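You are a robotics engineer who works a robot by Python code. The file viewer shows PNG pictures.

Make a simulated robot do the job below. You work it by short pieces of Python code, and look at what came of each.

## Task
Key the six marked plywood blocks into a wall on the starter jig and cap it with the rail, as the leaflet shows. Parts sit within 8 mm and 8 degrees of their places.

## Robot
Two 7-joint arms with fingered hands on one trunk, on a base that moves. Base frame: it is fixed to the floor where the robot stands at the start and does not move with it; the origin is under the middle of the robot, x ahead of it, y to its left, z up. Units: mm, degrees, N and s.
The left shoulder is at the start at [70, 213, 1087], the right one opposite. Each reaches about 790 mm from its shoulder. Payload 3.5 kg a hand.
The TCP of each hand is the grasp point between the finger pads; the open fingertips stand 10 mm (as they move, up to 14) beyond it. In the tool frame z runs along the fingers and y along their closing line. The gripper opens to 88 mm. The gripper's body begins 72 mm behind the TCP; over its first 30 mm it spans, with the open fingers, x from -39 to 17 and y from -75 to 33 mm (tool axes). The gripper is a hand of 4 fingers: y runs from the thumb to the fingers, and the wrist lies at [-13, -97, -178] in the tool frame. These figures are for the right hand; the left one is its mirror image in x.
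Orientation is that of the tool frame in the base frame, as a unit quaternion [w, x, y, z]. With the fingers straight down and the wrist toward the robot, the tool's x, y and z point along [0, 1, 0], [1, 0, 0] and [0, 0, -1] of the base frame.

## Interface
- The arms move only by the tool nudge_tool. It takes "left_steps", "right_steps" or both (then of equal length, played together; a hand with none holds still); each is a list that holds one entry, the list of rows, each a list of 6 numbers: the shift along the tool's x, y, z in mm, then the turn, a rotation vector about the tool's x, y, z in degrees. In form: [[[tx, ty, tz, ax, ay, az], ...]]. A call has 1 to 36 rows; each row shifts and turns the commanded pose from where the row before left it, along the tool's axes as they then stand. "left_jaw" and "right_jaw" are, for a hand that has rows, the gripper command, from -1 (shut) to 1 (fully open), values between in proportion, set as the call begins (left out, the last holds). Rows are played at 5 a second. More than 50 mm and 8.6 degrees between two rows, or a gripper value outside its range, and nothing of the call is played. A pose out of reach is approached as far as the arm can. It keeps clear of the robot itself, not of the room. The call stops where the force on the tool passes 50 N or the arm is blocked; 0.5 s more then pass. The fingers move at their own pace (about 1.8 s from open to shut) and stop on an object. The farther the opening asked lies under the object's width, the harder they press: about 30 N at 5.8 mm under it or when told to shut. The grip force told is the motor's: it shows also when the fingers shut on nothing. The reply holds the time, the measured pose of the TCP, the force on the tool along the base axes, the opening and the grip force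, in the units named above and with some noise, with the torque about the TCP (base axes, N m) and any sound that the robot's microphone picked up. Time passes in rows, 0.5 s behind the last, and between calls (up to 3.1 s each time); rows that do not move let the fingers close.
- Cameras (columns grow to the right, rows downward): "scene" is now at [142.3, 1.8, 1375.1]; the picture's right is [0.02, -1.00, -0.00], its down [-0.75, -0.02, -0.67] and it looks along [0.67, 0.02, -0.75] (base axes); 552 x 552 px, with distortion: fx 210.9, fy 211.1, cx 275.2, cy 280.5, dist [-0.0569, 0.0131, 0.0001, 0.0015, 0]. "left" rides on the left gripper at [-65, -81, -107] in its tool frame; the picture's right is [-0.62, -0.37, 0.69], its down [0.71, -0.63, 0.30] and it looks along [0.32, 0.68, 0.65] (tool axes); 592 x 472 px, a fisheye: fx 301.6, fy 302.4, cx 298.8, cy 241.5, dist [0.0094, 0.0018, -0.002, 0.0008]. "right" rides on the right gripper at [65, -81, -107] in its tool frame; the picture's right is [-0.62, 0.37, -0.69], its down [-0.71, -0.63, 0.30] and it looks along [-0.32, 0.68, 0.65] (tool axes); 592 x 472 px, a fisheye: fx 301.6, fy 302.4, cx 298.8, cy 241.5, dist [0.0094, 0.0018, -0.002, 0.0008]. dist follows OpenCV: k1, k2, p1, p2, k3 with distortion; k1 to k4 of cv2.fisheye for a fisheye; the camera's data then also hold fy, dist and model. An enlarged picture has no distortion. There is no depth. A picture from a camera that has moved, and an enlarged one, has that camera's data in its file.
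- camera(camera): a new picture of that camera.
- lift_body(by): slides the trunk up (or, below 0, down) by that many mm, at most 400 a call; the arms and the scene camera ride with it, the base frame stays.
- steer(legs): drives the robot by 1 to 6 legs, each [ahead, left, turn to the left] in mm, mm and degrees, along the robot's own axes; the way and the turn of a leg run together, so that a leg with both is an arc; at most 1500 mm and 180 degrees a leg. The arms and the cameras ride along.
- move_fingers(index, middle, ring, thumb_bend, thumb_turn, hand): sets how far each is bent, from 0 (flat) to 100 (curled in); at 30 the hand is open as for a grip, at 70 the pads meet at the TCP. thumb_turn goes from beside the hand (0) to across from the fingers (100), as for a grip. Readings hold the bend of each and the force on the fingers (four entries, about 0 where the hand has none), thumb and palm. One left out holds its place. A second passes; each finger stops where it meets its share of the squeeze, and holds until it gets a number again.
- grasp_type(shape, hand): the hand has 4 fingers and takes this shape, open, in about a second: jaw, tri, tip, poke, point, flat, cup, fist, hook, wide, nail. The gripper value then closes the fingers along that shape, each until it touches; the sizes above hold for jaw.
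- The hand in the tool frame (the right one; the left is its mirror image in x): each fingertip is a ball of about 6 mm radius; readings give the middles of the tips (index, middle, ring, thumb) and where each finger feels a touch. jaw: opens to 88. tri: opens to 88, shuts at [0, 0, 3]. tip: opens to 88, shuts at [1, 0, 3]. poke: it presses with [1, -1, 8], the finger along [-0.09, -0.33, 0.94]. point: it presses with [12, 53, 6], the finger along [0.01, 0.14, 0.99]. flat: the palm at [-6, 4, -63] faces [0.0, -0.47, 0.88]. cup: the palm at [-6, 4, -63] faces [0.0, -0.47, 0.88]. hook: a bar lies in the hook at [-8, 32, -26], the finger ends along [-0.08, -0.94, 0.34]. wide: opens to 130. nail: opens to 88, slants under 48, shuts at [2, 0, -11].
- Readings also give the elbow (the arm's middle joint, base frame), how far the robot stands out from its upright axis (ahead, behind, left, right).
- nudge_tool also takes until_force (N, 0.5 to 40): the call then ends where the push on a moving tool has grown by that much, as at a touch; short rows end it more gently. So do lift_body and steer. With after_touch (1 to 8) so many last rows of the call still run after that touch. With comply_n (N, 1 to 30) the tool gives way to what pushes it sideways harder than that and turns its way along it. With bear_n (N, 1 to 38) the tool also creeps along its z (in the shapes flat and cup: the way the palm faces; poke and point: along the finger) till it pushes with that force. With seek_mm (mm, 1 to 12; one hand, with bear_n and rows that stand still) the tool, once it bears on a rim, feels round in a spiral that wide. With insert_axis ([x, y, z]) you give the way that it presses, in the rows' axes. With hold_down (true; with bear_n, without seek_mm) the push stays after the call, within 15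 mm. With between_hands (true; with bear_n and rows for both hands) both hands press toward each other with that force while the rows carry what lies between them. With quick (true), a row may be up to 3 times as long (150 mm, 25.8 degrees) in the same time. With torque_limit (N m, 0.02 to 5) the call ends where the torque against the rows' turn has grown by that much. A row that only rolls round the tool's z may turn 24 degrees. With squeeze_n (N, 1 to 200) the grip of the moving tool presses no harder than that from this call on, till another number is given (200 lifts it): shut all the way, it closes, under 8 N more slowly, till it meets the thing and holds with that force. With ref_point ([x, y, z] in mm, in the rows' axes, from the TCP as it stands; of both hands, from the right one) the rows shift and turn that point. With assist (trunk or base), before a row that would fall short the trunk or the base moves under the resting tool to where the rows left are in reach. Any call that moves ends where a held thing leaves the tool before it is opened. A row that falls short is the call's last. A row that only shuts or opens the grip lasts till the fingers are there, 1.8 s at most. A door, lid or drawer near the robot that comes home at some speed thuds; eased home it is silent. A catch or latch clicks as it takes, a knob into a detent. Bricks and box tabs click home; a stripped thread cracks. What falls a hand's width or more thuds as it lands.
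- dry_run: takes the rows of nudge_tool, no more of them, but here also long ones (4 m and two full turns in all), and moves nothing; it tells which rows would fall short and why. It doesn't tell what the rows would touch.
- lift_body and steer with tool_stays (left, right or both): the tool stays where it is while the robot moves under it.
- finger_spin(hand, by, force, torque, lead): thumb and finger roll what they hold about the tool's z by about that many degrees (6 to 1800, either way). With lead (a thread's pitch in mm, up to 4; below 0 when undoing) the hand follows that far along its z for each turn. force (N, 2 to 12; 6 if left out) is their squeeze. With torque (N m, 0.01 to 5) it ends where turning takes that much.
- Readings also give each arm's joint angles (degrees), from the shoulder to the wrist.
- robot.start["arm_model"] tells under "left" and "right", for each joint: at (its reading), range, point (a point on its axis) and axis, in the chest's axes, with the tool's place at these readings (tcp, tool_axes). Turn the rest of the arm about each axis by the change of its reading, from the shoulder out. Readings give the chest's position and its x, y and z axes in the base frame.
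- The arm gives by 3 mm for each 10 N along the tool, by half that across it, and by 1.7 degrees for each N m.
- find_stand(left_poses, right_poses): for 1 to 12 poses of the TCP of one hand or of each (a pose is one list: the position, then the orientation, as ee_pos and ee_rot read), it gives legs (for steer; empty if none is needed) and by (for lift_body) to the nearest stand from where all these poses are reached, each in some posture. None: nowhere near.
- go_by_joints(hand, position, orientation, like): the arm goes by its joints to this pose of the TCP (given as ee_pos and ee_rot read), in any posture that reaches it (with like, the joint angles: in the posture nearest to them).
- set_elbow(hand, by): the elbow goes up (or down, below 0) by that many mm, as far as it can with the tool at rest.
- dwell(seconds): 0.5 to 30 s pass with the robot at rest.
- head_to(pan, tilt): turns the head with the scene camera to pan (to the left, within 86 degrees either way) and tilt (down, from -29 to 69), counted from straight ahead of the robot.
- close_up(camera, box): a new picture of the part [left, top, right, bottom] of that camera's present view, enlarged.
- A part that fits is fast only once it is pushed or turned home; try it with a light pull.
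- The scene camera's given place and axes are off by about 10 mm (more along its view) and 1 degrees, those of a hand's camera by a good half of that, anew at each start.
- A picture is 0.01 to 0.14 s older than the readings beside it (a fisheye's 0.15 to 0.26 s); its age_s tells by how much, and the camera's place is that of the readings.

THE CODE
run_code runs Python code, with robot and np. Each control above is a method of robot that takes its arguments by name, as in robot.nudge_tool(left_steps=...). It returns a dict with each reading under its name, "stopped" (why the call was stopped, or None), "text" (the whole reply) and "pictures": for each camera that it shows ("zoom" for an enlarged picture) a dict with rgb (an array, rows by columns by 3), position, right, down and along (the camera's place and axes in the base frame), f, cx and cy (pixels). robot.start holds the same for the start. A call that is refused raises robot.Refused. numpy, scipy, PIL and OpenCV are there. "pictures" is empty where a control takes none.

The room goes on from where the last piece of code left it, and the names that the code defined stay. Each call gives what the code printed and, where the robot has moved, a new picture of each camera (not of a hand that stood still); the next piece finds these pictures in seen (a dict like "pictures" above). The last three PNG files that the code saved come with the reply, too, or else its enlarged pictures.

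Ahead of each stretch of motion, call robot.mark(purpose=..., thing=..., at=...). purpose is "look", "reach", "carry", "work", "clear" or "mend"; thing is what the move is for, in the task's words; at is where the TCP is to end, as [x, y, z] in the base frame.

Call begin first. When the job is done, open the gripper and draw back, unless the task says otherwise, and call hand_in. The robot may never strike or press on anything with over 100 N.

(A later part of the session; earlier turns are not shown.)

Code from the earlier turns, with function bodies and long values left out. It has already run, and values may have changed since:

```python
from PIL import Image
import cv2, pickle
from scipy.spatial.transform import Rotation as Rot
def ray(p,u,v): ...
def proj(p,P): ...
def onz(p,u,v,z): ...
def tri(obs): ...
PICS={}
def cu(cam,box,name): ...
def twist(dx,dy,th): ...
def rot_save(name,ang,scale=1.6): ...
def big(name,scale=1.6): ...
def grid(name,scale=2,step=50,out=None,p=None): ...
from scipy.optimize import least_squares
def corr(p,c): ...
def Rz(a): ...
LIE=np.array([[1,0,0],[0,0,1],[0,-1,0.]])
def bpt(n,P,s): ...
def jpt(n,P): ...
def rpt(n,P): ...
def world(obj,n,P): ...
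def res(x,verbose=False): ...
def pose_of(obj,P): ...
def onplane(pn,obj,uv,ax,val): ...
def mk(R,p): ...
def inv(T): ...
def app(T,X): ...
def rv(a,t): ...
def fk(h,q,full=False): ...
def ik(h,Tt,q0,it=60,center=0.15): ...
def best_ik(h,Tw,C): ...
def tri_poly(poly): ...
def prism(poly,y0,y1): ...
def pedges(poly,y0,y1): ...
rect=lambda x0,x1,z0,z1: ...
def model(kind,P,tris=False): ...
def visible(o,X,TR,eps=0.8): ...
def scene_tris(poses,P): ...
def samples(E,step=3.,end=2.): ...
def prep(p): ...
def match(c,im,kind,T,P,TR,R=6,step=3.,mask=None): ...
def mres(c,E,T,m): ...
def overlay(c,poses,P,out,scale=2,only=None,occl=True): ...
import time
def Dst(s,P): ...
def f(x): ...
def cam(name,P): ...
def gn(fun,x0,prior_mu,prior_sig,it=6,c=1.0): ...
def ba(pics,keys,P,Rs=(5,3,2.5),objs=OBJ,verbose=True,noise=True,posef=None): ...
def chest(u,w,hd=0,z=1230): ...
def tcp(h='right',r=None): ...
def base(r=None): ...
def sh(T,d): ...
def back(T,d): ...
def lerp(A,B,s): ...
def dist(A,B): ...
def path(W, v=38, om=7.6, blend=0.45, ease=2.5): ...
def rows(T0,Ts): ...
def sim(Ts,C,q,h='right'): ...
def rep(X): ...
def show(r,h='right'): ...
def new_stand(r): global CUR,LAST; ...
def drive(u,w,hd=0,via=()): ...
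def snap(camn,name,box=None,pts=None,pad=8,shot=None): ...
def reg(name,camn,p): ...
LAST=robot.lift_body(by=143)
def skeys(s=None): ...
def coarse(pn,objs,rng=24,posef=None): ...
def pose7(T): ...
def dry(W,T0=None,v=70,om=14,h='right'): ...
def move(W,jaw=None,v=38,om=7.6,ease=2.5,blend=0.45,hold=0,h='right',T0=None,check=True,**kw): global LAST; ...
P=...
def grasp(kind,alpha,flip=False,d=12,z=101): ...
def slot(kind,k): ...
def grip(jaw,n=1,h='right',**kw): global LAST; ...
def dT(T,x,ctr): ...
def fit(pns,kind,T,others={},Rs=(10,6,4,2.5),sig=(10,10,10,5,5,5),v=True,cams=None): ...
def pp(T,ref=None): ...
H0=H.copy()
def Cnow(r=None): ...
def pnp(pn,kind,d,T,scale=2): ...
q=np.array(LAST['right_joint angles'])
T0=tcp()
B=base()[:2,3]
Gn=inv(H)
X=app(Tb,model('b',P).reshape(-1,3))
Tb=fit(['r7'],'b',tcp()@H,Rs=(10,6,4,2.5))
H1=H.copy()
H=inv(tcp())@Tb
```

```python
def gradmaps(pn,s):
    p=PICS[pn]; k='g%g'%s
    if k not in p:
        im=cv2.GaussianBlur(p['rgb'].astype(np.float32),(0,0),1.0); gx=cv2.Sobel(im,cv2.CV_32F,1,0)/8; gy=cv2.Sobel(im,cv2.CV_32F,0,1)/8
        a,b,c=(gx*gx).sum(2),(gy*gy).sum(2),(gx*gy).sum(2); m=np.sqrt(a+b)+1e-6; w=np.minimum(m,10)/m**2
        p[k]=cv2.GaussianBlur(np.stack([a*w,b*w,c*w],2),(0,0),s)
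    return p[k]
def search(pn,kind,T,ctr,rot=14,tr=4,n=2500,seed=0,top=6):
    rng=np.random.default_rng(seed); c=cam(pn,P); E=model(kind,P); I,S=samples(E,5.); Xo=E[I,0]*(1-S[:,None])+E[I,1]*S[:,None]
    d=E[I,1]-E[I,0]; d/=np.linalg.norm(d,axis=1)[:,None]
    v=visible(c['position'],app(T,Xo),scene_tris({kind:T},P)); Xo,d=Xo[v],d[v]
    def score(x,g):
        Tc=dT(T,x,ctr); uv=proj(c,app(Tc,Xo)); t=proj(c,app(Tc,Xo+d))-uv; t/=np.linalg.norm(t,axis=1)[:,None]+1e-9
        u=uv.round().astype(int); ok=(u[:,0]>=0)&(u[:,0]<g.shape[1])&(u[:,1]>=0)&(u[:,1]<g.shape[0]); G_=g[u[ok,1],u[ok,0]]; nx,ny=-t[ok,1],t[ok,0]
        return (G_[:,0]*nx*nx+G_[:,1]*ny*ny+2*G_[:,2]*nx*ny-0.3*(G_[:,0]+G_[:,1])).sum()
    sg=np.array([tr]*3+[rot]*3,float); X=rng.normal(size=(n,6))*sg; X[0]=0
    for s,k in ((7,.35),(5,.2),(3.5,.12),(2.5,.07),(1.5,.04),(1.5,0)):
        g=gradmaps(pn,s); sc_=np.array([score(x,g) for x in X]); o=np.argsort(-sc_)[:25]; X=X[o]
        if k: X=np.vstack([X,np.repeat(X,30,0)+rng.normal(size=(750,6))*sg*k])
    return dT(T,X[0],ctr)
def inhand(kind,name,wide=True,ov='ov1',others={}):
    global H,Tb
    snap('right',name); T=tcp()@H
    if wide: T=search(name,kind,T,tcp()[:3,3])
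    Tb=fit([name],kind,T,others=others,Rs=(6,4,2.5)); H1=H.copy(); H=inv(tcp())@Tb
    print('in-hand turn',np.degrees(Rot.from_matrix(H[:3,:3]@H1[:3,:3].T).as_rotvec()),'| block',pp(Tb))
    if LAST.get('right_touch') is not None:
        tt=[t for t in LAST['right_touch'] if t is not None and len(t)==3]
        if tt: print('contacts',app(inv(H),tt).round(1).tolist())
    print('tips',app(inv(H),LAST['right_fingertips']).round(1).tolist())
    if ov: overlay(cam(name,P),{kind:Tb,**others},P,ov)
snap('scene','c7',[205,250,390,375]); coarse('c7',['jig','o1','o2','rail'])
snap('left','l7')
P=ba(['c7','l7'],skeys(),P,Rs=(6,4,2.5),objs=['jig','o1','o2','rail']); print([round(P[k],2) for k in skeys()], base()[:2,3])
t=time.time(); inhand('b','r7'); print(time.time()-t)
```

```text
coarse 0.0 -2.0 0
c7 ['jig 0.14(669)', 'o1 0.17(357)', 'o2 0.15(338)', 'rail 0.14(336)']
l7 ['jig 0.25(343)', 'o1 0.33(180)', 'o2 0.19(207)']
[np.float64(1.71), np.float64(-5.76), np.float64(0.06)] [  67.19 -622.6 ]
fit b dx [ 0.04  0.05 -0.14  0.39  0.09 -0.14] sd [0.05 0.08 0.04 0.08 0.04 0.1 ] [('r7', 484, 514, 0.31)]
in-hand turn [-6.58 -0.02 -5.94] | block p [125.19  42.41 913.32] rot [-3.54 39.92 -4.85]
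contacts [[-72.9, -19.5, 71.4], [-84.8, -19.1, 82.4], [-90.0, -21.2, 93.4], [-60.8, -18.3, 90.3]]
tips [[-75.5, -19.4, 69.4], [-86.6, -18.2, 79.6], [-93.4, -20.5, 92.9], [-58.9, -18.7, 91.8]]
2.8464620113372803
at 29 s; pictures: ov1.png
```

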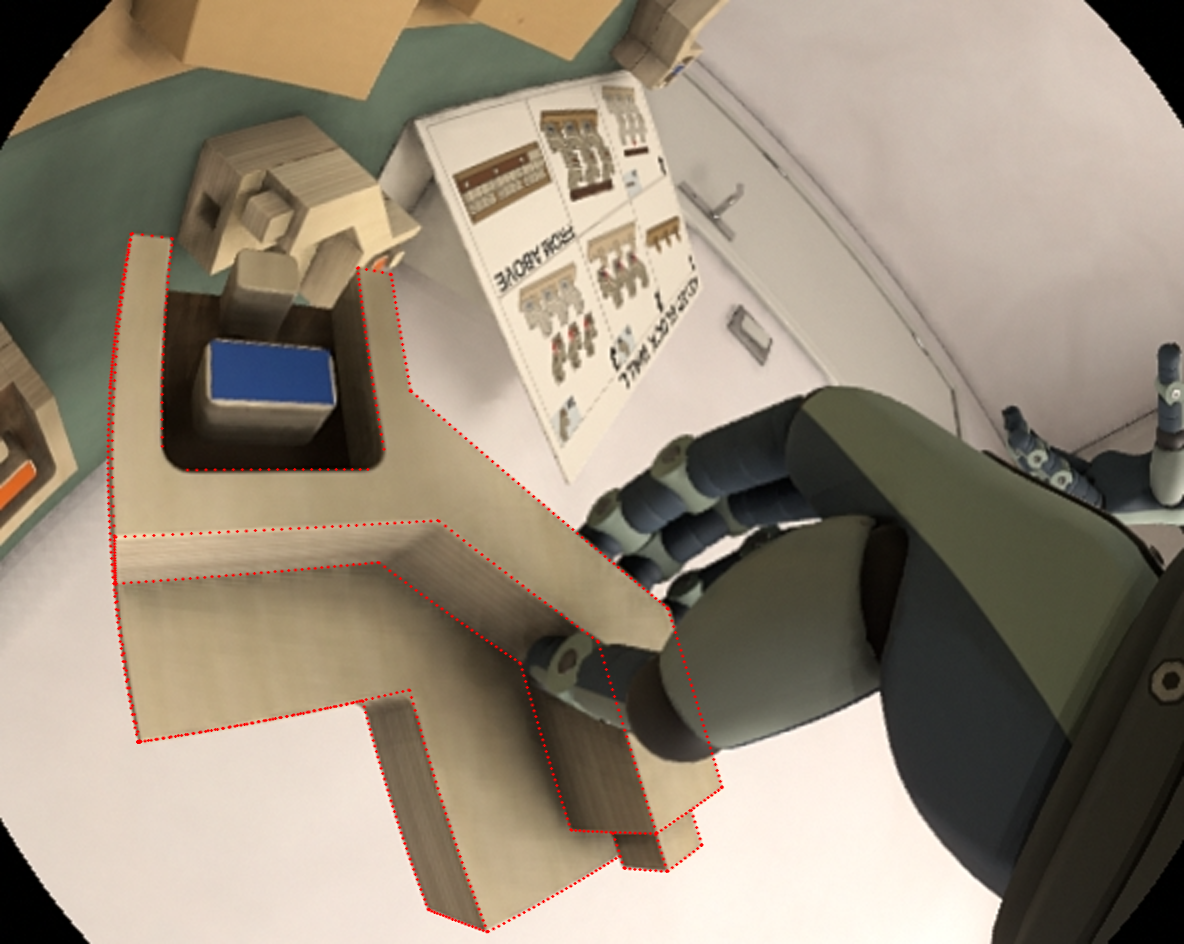

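```python
SL_=slot('b',2); Tt=sh(SL_,[0,0,80])@inv(H); T0=tcp()
robot.mark(purpose='carry',thing='first blue block',at=rep((SL_@inv(H))[:3,3]))
r=move([sh(lerp(T0,Tt,0.55),[0,0,15]),Tt],v=14,om=4.5)
inhand('b','r8',others={'jig':pose_of('jig',P)}); print('vs slot',pp(Tb,SL_))
```

```text
t 31.2 stop: None | tcp [199.66 -36.39 978.5 ] F [ 1.21 -0.48 -2.4 ] Tq [-0.07  0.04 -0.01] w 16.5 gf 30.4
  fingers [19.0, 7.1, 2.0, 0.1, 25.9, 0.1] tips [[-0.7, 12.5, 1.9], [-9.3, 11.1, 0.8], [-22.5, 7.0, -0.6], [5.6, -14.1, 1.2]] q [112.4, -13.7, -23.6, 107.8, -62.5, 50.0, -161.8] chest z 1230.2
   ['right_touch: [[0.9, 9.9, 2.4], [-6.9, 7.9, 1.1], [-20.8, 3.3, -1.2], [2.9, -11.9, 0.9]]', "right joints allow a turn about the tool's z of: [30.0, -10.0]"]
  rows 11 err to goal [-0.74  0.06 -0.78] 0.37
fit b dx [-0.09  0.2   0.09  0.12  0.79  1.34] sd [0.05 0.08 0.05 0.1  0.06 0.13] [('r8', 436, 456, 0.25)]
in-hand turn [-2.68 -0.45 10.89] | block p [252.9  -15.45 884.87] rot [-1.66 10.89  1.92]
contacts [[-76.1, -19.2, 72.9], [-80.9, -20.1, 79.4], [-88.9, -21.7, 91.8], [-60.9, -20.5, 88.6]]
tips [[-79.0, -19.6, 71.9], [-84.8, -20.3, 78.4], [-92.5, -21.0, 89.9], [-57.4, -20.3, 88.6]]
vs slot d [-17.36  -0.45  67.62] rot [-1.66 10.89  1.92]
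at 31 s; pictures: scene, right, ov1.png
```

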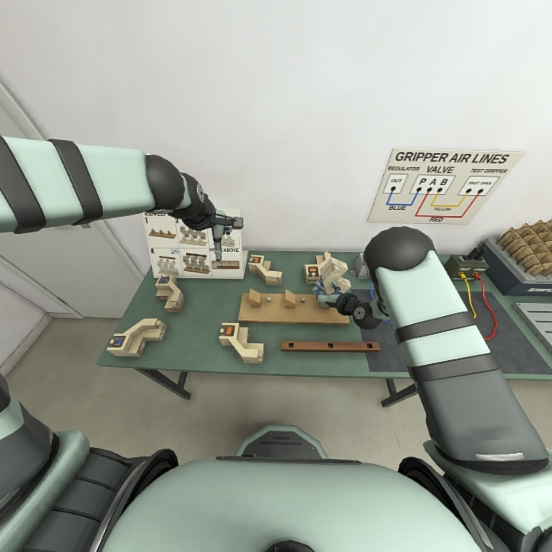

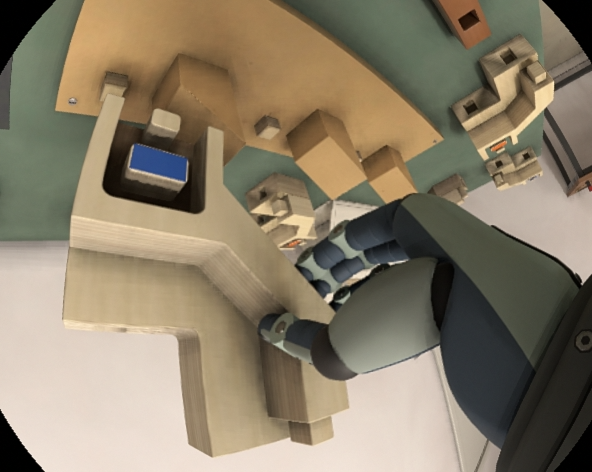

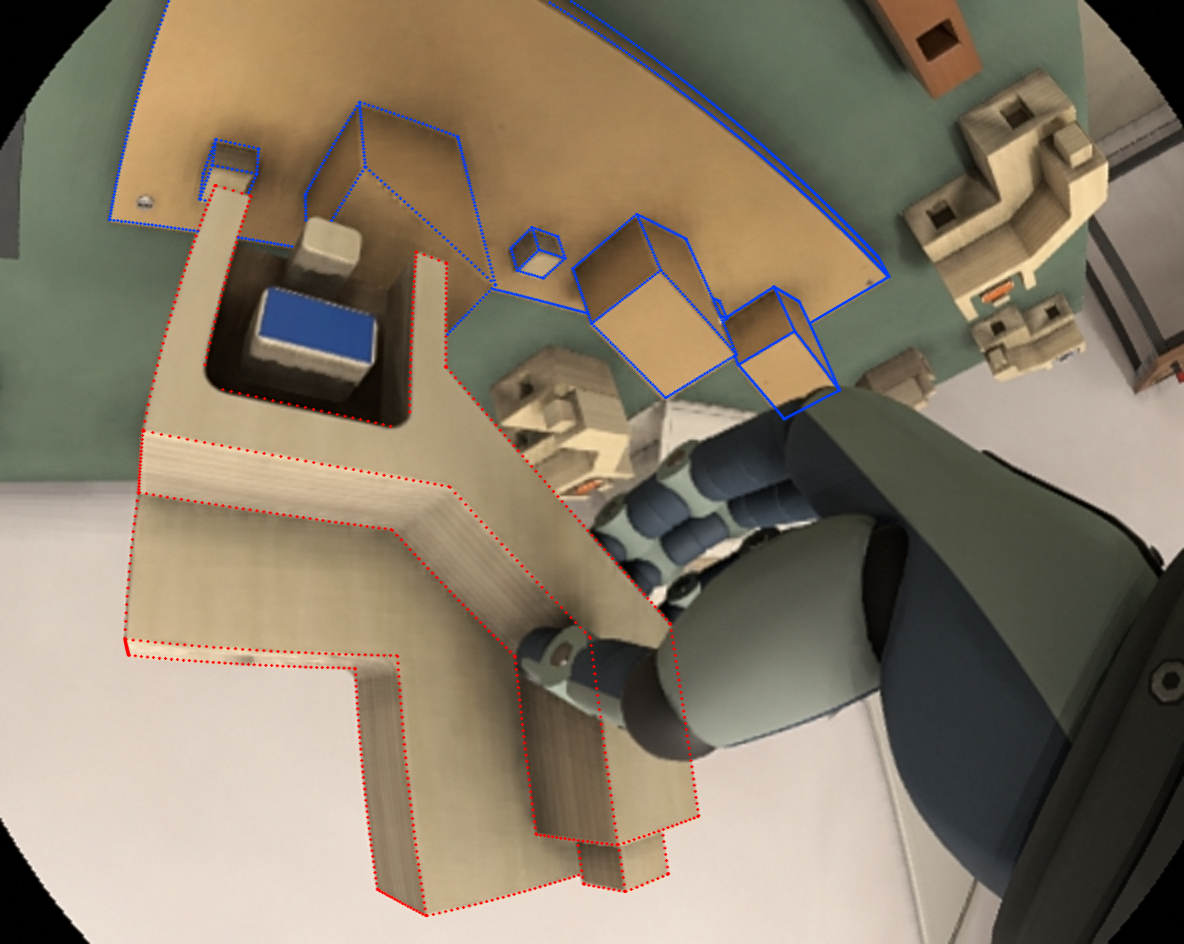

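```python
for ex in (0,5,10):
    Rr=mk(Rot.from_euler('y',-ex,degrees=True).as_matrix(),[0,0,0])
    A=sh(SL_,[0,0,35])@Rr@inv(H); Bq=SL_@Rr@inv(H)
    print(ex,dry([A,Bq],v=20,om=4)); print(sim(path([tcp(),A,Bq]),Cnow(),np.array(LAST['right_joint angles'])))
```

```text
0 5 rows: every row is in reach
(array([ 102.21,  -16.26,  -17.73,   99.77,  -36.81,   56.19, -152.09]), array([0. , 0. , 6.5]))
5 6 rows: every row is in reach
(array([ 103.29,  -16.58,  -12.53,   99.93,  -25.31,   54.57, -149.86]), array([0. , 0. , 5.3]))
10 7 rows: every row is in reach
(array([ 103.55,  -16.52,   -7.41,   99.36,  -14.39,   52.7 , -148.45]), array([0., 0., 5.]))
at 31 s; pictures: scene
```

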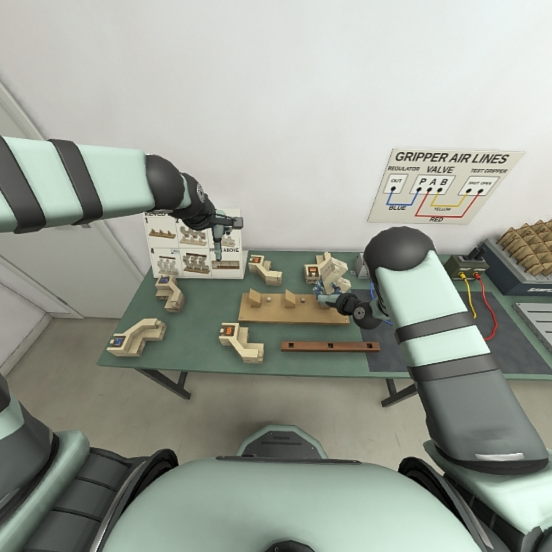

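```python
def relslot(kind,k,name,supp,suppT,T_slot_in_supp,wide=False,ov='ov1',extra={}):
    # fit held part and its support in the same hand-camera picture
    global H,Tb,SLc
    snap('right',name); T=tcp()@H
    if wide: T=search(name,kind,T,tcp()[:3,3],rot=5,tr=2)
    Tb=fit([name],kind,T,others={supp:suppT,**extra},Rs=(8,5,3,2.5)); H1=H.copy(); H=inv(tcp())@Tb
    Ts=fit([name],supp[0],suppT,others={kind+'h':Tb,**extra},Rs=(5,3,2.5),sig=(3,3,3,.5,.5,.5))
    SLc=Ts@T_slot_in_supp
    d=inv(SLc)@Tb; mo=app(d,[0,15,0])-[0,15,0]
    print('in-hand turn',np.degrees(Rot.from_matrix(H[:3,:3]@H1[:3,:3].T).as_rotvec()),'| mortise off',mo,'rot',np.degrees(Rot.from_matrix(d[:3,:3]).as_rotvec()))
    if LAST.get('right_touch') is not None:
        tt=[t for t in LAST['right_touch'] if t is not None and len(t)==3]
        if tt: print('contacts',app(inv(H),tt).round(1).tolist())
    print('tips',app(inv(H),LAST['right_fingertips']).round(1).tolist())
    if ov: overlay(cam(name,P),{kind:Tb,supp:Ts},P,ov)
JG=pose_of('jig',P)
Ry=lambda a:mk(Rot.from_euler('y',a,degrees=True).as_matrix(),[0,0,0])
A=sh(SL_,[2,0,37])@Ry(-1)@inv(H); T0=tcp()
r=move([sh(lerp(T0,A,0.6),[0,0,8]),A],v=9,om=2.5)
relslot('b',2,'r9','jig',JG,inv(JG)@SL_)
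```

```text
t 33.4 stop: stopped in row 8 (right hand): the held thing left the tool; the commanded pose is now the measured one | tcp [198.33 -35.84 936.6 ] F [-0.92 -0.49 -0.1 ] Tq [-0.01  0.02  0.02] w 0.9 gf 0.0
  fingers [0.0, 0.1, 0.0, 0.1, 0.0, 0.0] tips [[5.3, 6.1, 3.1], [-10.4, 6.9, 3.3], [-23.7, 4.8, 0.1], [-0.3, -4.9, 2.3]] q [110.3, -16.2, -15.7, 106.4, -37.4, 54.3, -154.2] chest z 1229.3
   ["right joints allow a turn about the tool's z of: [30.0, -10.0]", 'stopped in row 8 (right hand): the held thing left the tool; the commanded pose is now the measured one']
  rows 8 err to goal [-1.9   0.57  2.39] 0.37
fit b dx [2.19 0.48 0.62 1.72 1.84 2.59] sd [0.27 0.43 0.29 0.43 0.33 0.73] [('r9', 71, 458, 0.33)]
fit j dx [-0.13  0.42  0.33  0.09  0.23  0.18] sd [0.08 0.08 0.12 0.12 0.07 0.04] [('r9', 648, 917, 0.15)]
in-hand turn [-0.34 -3.11  1.81] | mortise off [-1.63  4.36 39.61] rot [1.79 0.84 2.14]
tips [[-72.5, -18.0, 71.7], [-85.4, -16.3, 80.5], [-95.0, -18.1, 90.4], [-70.4, -18.2, 83.9]]
at 34 s; pictures: scene, right, ov1.png
```

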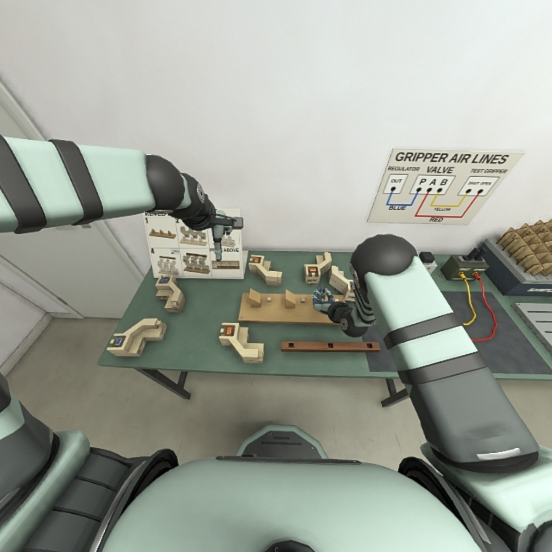

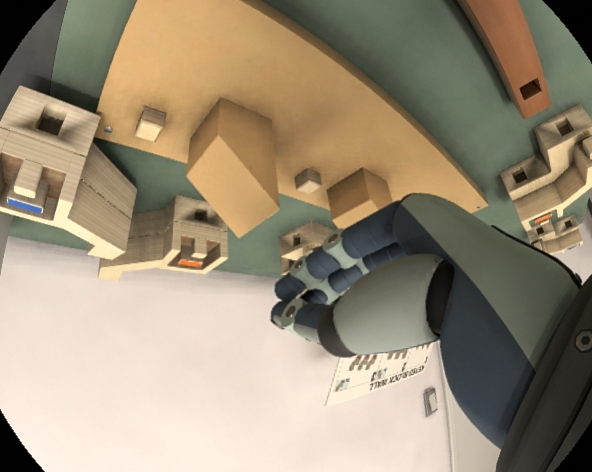

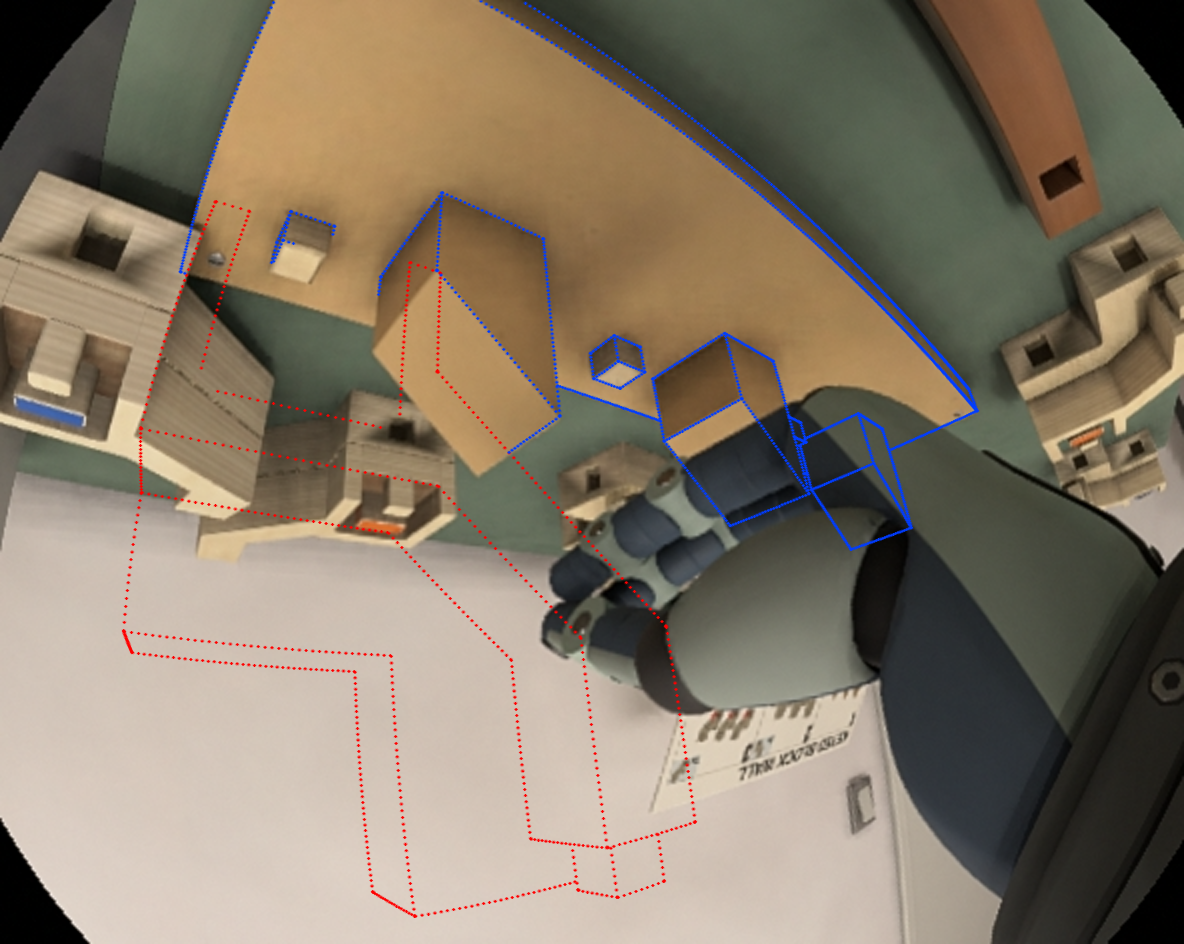

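```python
snap('right','r10',[0,70,240,295]); grid('r10')
snap('scene','c10',[295,240,375,320]); grid('c10')
snap('left','l10',[440,0,592,170]); grid('l10')
```

```text
at 34 s; pictures: r10.png, c10.png, l10.png
```

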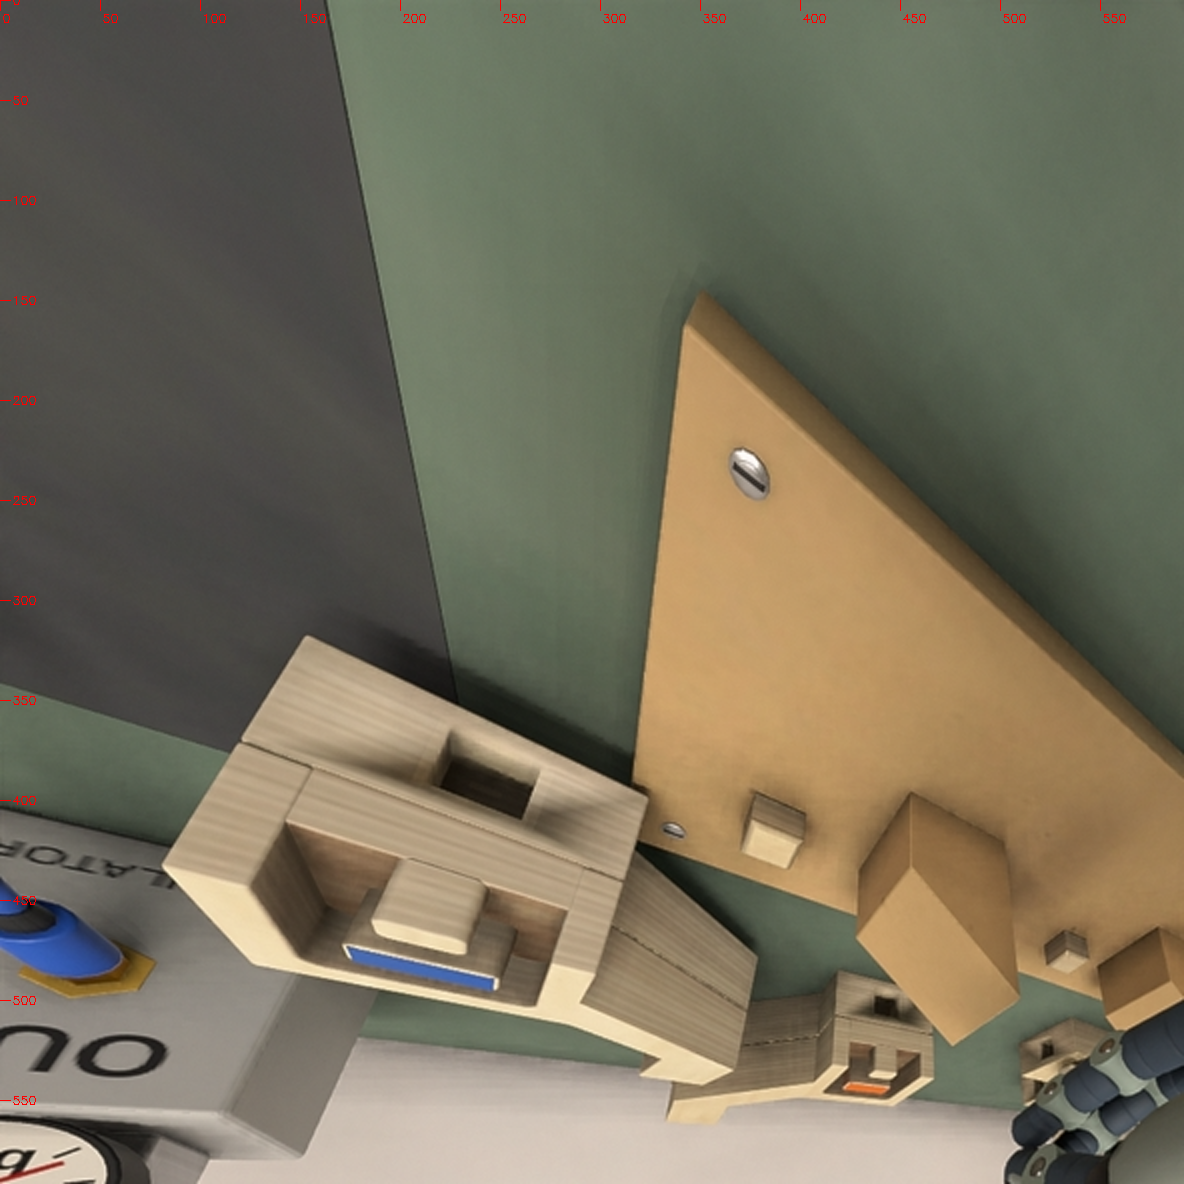

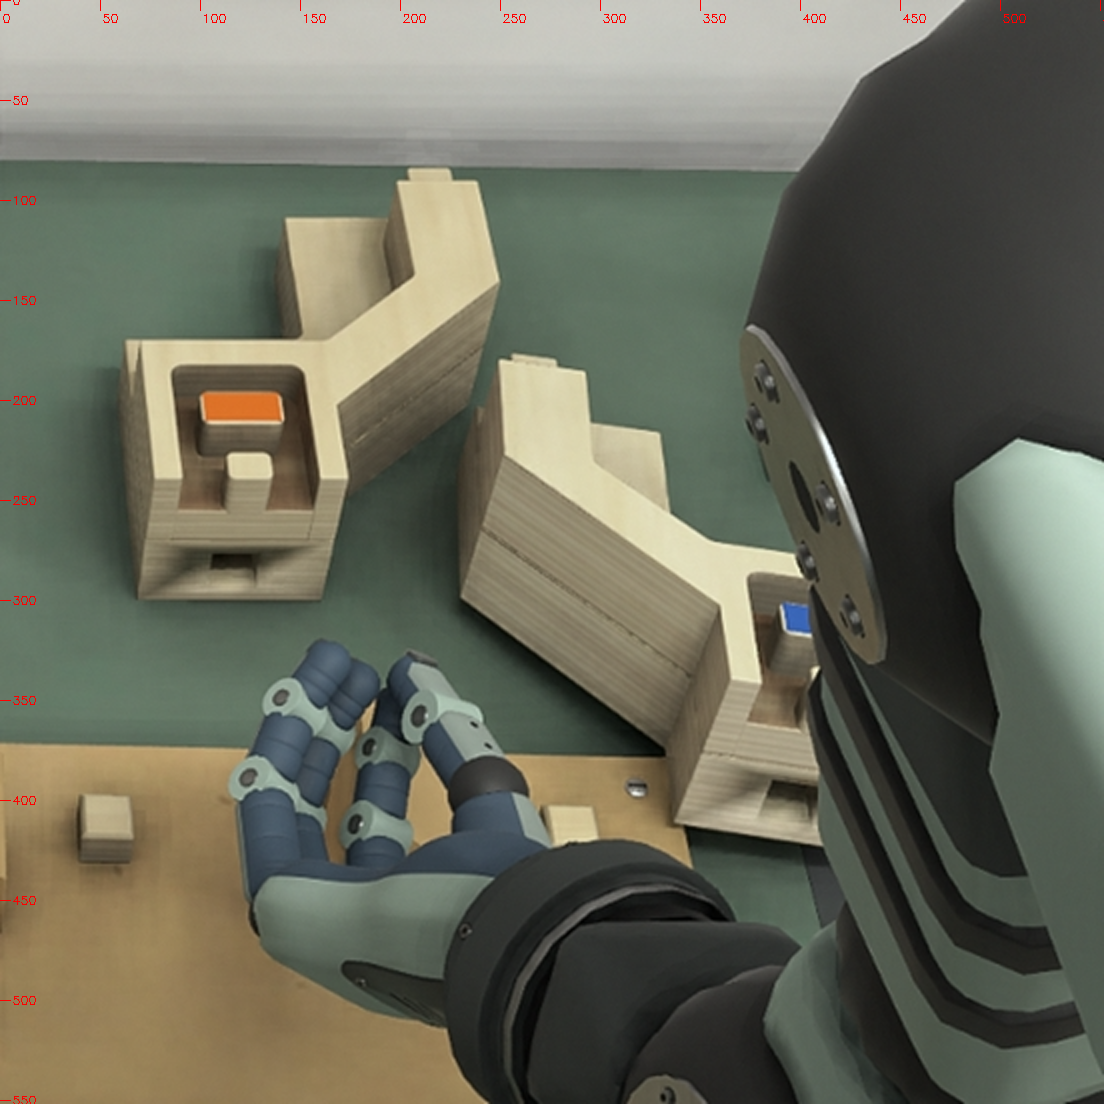

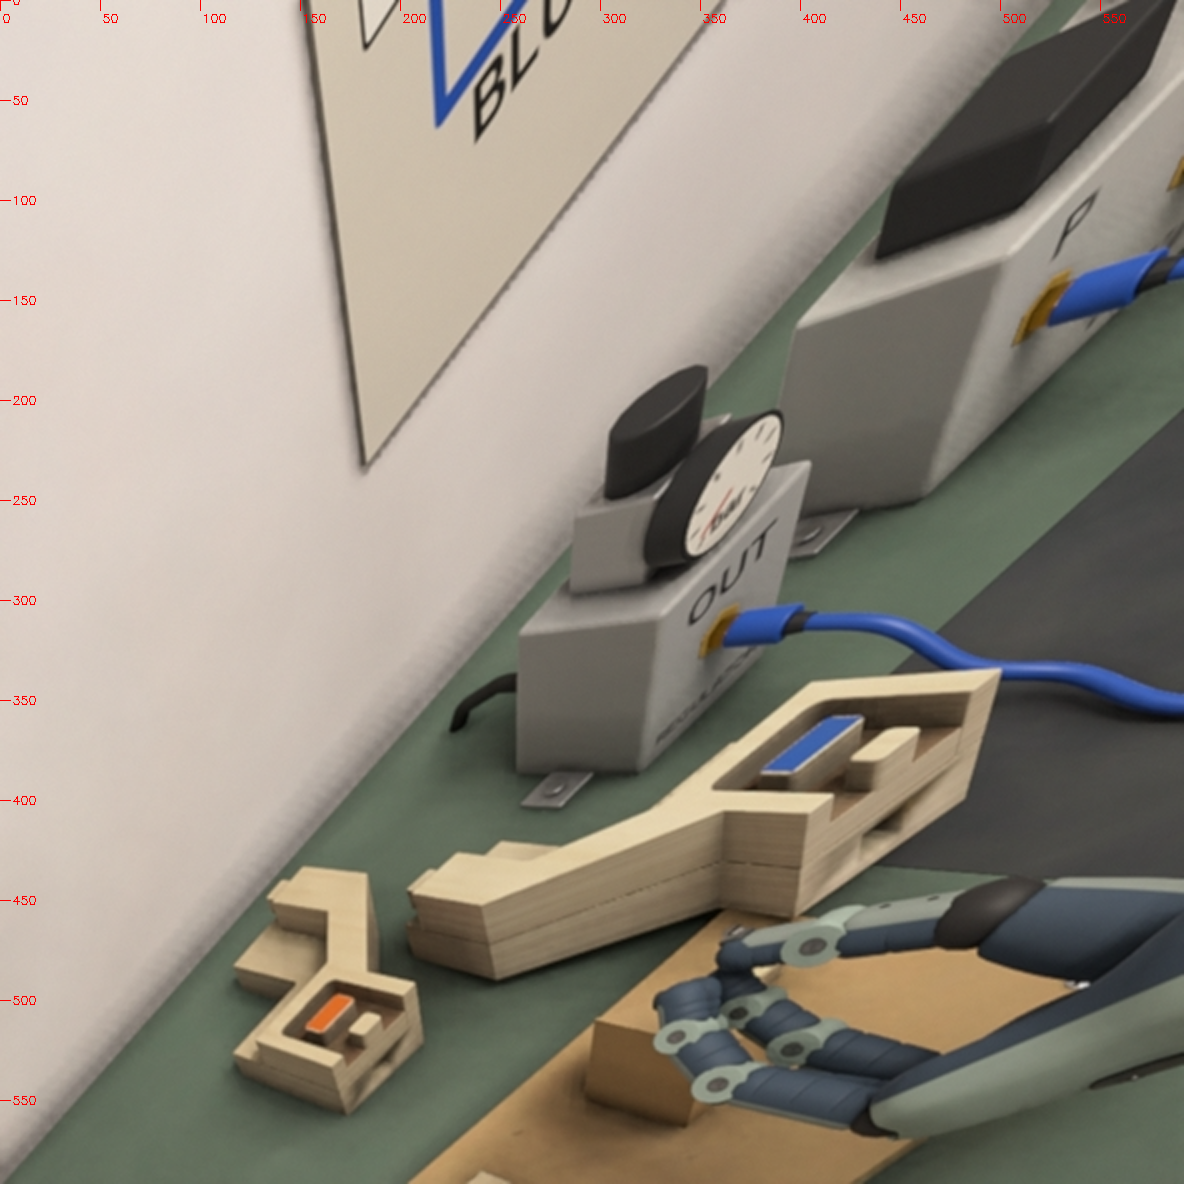

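```python
T=mk(Rz(-5)@LIE,[330,20,845])
T=pnp('c10','b',dict(F0=(733,679),F8=(720,605),F7=(504,455),F6=(498,360),F5=(585,371),F4=(592,460),F3=(710,541),T0=(674,823),T7=(461,597),B4=(660,433)),T); print(T)
T=pnp('r10','b',dict(F1=(163,866),F0=(598,973),T1=(307,635),T0=(648,797),F8=(581,1003),T7=(757,958),F7=(737,1064),F2=(252,962)),T); print(T)
oth={'jig':JG,'o3':pose_of('o3',P)}
T_b3=fit(['c10','r10','l10'],'b',T,others=oth,Rs=(12,8,5,3)); print(T_b3)
T_o3=fit(['c10','r10','l10'],'o',pose_of('o3',P),others={'jig':JG,'b':T_b3},Rs=(8,5,3)); print(pp(T_o3,pose_of('o3',P)))
overlay(cam('c10',P),{'b':T_b3,'o':T_o3,'jig':JG},P,'ov1')
c=cam('l10',P); print('regulator',[onz(c,u/2,v/2,800) for u,v in [(517,771),(642,771),(523,805)]])
for uv in [(520,630),(660,615),(605,430)]:
    o,d=ray(c,uv[0]/2,uv[1]/2); print(o+d*(410-o[0])/d[0])
```

```text
pnp rms 0.43176728517620605
[[  0.99  -0.06   0.12 332.68]
 [ -0.13  -0.15   0.98   7.12]
 [ -0.04  -0.99  -0.15 852.27]
 [  0.     0.     0.     1.  ]]
pnp rms 0.8165713871464434
[[  0.99  -0.03   0.12 332.76]
 [ -0.13  -0.14   0.98   9.17]
 [ -0.01  -0.99  -0.15 851.1 ]
 [  0.     0.     0.     1.  ]]
fit b dx [ 0.32 -0.32  0.07 -0.35  0.79 -0.25] sd [0.05 0.08 0.08 0.07 0.08 0.04] [('c10', 340, 453, 0.8), ('r10', 333, 334, 0.34), ('l10', 440, 469, 1.41)]
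[[  0.99  -0.04   0.12 332.77]
 [ -0.13  -0.15   0.98   8.77]
 [ -0.03  -0.99  -0.15 851.36]
 [  0.     0.     0.     1.  ]]
fit o dx [-1.04  0.05 -0.09 -0.28 -0.25 -0.51] sd [0.05 0.1  0.1  0.08 0.08 0.04] [('c10', 503, 509, 0.25), ('r10', 331, 331, 0.4), ('l10', 506, 515, 0.33)]
d [-1.8   0.34  0.18] rot [-0.28 -0.25 -0.51]
regulator [array([388.2 , 208.61, 800.  ]), array([389.06, 139.86, 800.  ]), array([366.02, 185.18, 800.  ])]
[410.   226.91 872.58]
[410.   157.6  871.14]
[410.   190.27 961.41]
at 34 s; pictures: ov1.png
```

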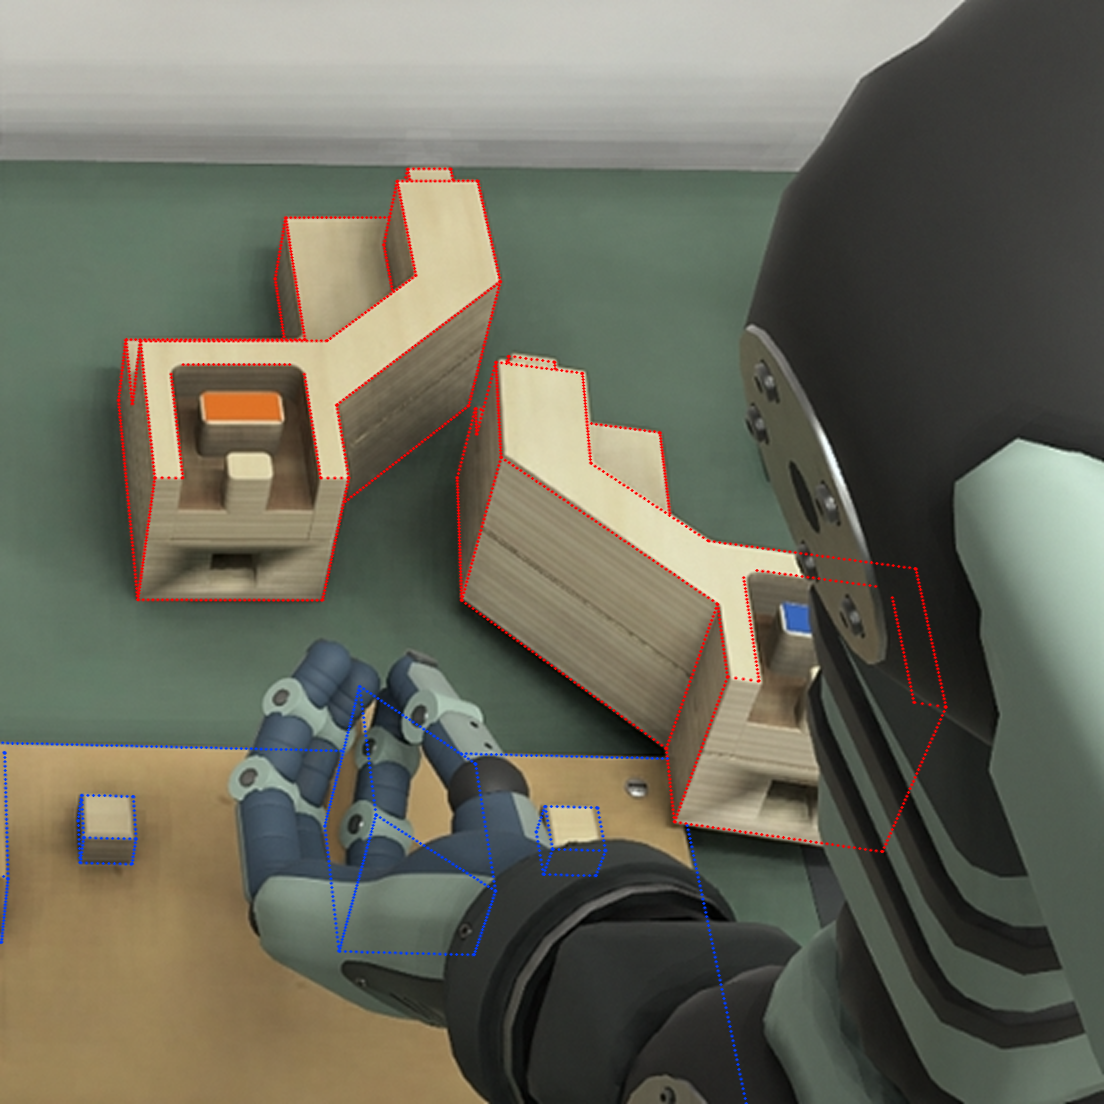

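```python
def toolcam(pn,h='right'):
    p=PICS[pn]; q=dict(p); s=1 if h=='right' else -1
    raw=PICS['S0right']; Tt=mk(Rot.from_quat([0.707,0.707,-0.001,-0.001]).as_matrix(),robot.start['right_ee_pos'])
    q['position']=app(inv(Tt),raw['position'])
    for k in('right','down','along'): q[k]=Tt[:3,:3].T@raw[k]
    return corr(q,np.array([P['right%d'%i] for i in range(6)]))
def onx(pn,uv,x):
    o,d=ray(toolcam(pn),(uv[0]+.5)/2-.5,(uv[1]+.5)/2-.5); return o+d*(x-o[0])/d[0]
print('cam',toolcam('r3')['position'])
for x in (11,14):
    print('open DIP,PIP',onx('jigR',(901,802),x),onx('jigR',(987,771),x),'thumb IP',onx('railR',(556,665),x-4))
    print('55 DIP,PIP',onx('r3',(637,466),x),onx('r3',(697,428),x),'thumb IP',onx('r3',(535,722),x-4))
    print('shut DIP,PIP',onx('r9',(604,535),x),onx('r9',(665,480),x),'thumb IP',onx('r9',(580,625),x-4))
# hand seen from the scene camera with the tool frame drawn in
c=cam('c10',P); im=cv2.resize(c['rgb'],None,fx=2,fy=2,interpolation=cv2.INTER_CUBIC); T=tcp()
for X in LAST['right_fingertips']+[[-6,4,-63],[0,0,0],[-13,-97,-178]]:
    u,v=(proj(c,app(T,X))[0]+.5)*2; cv2.circle(im,(int(u),int(v)),4,(255,0,0),-1)
Image.fromarray(im).save('ov1.png')
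snap('left','lh',[0,160,400,420]); grid('lh')
snap('right','rh',[480,160,592,280]); grid('rh')
```

```text
cam [  62.46  -77.78 -105.92]
open DIP,PIP [ 11.    42.41 -12.87] [ 11.    39.49 -29.83] thumb IP [  7.   -45.12 -17.29]
55 DIP,PIP [ 11.    34.92 -12.51] [ 11.    40.8  -30.27] thumb IP [  7.   -38.56 -17.91]
shut DIP,PIP [ 11.     8.3  -14.38] [ 11.   21.7 -27.2] thumb IP [  7.   -15.07 -16.24]
open DIP,PIP [ 14.    35.4  -18.29] [ 14.    32.65 -34.26] thumb IP [ 10.   -46.88 -22.08]
55 DIP,PIP [ 14.    28.35 -17.96] [ 14.    33.88 -34.68] thumb IP [ 10.   -40.68 -22.67]
shut DIP,PIP [ 14.     3.28 -19.72] [ 14.    15.9  -31.79] thumb IP [ 10.   -18.46 -21.1 ]
at 34 s; pictures: ov1.png, lh.png, rh.png
```

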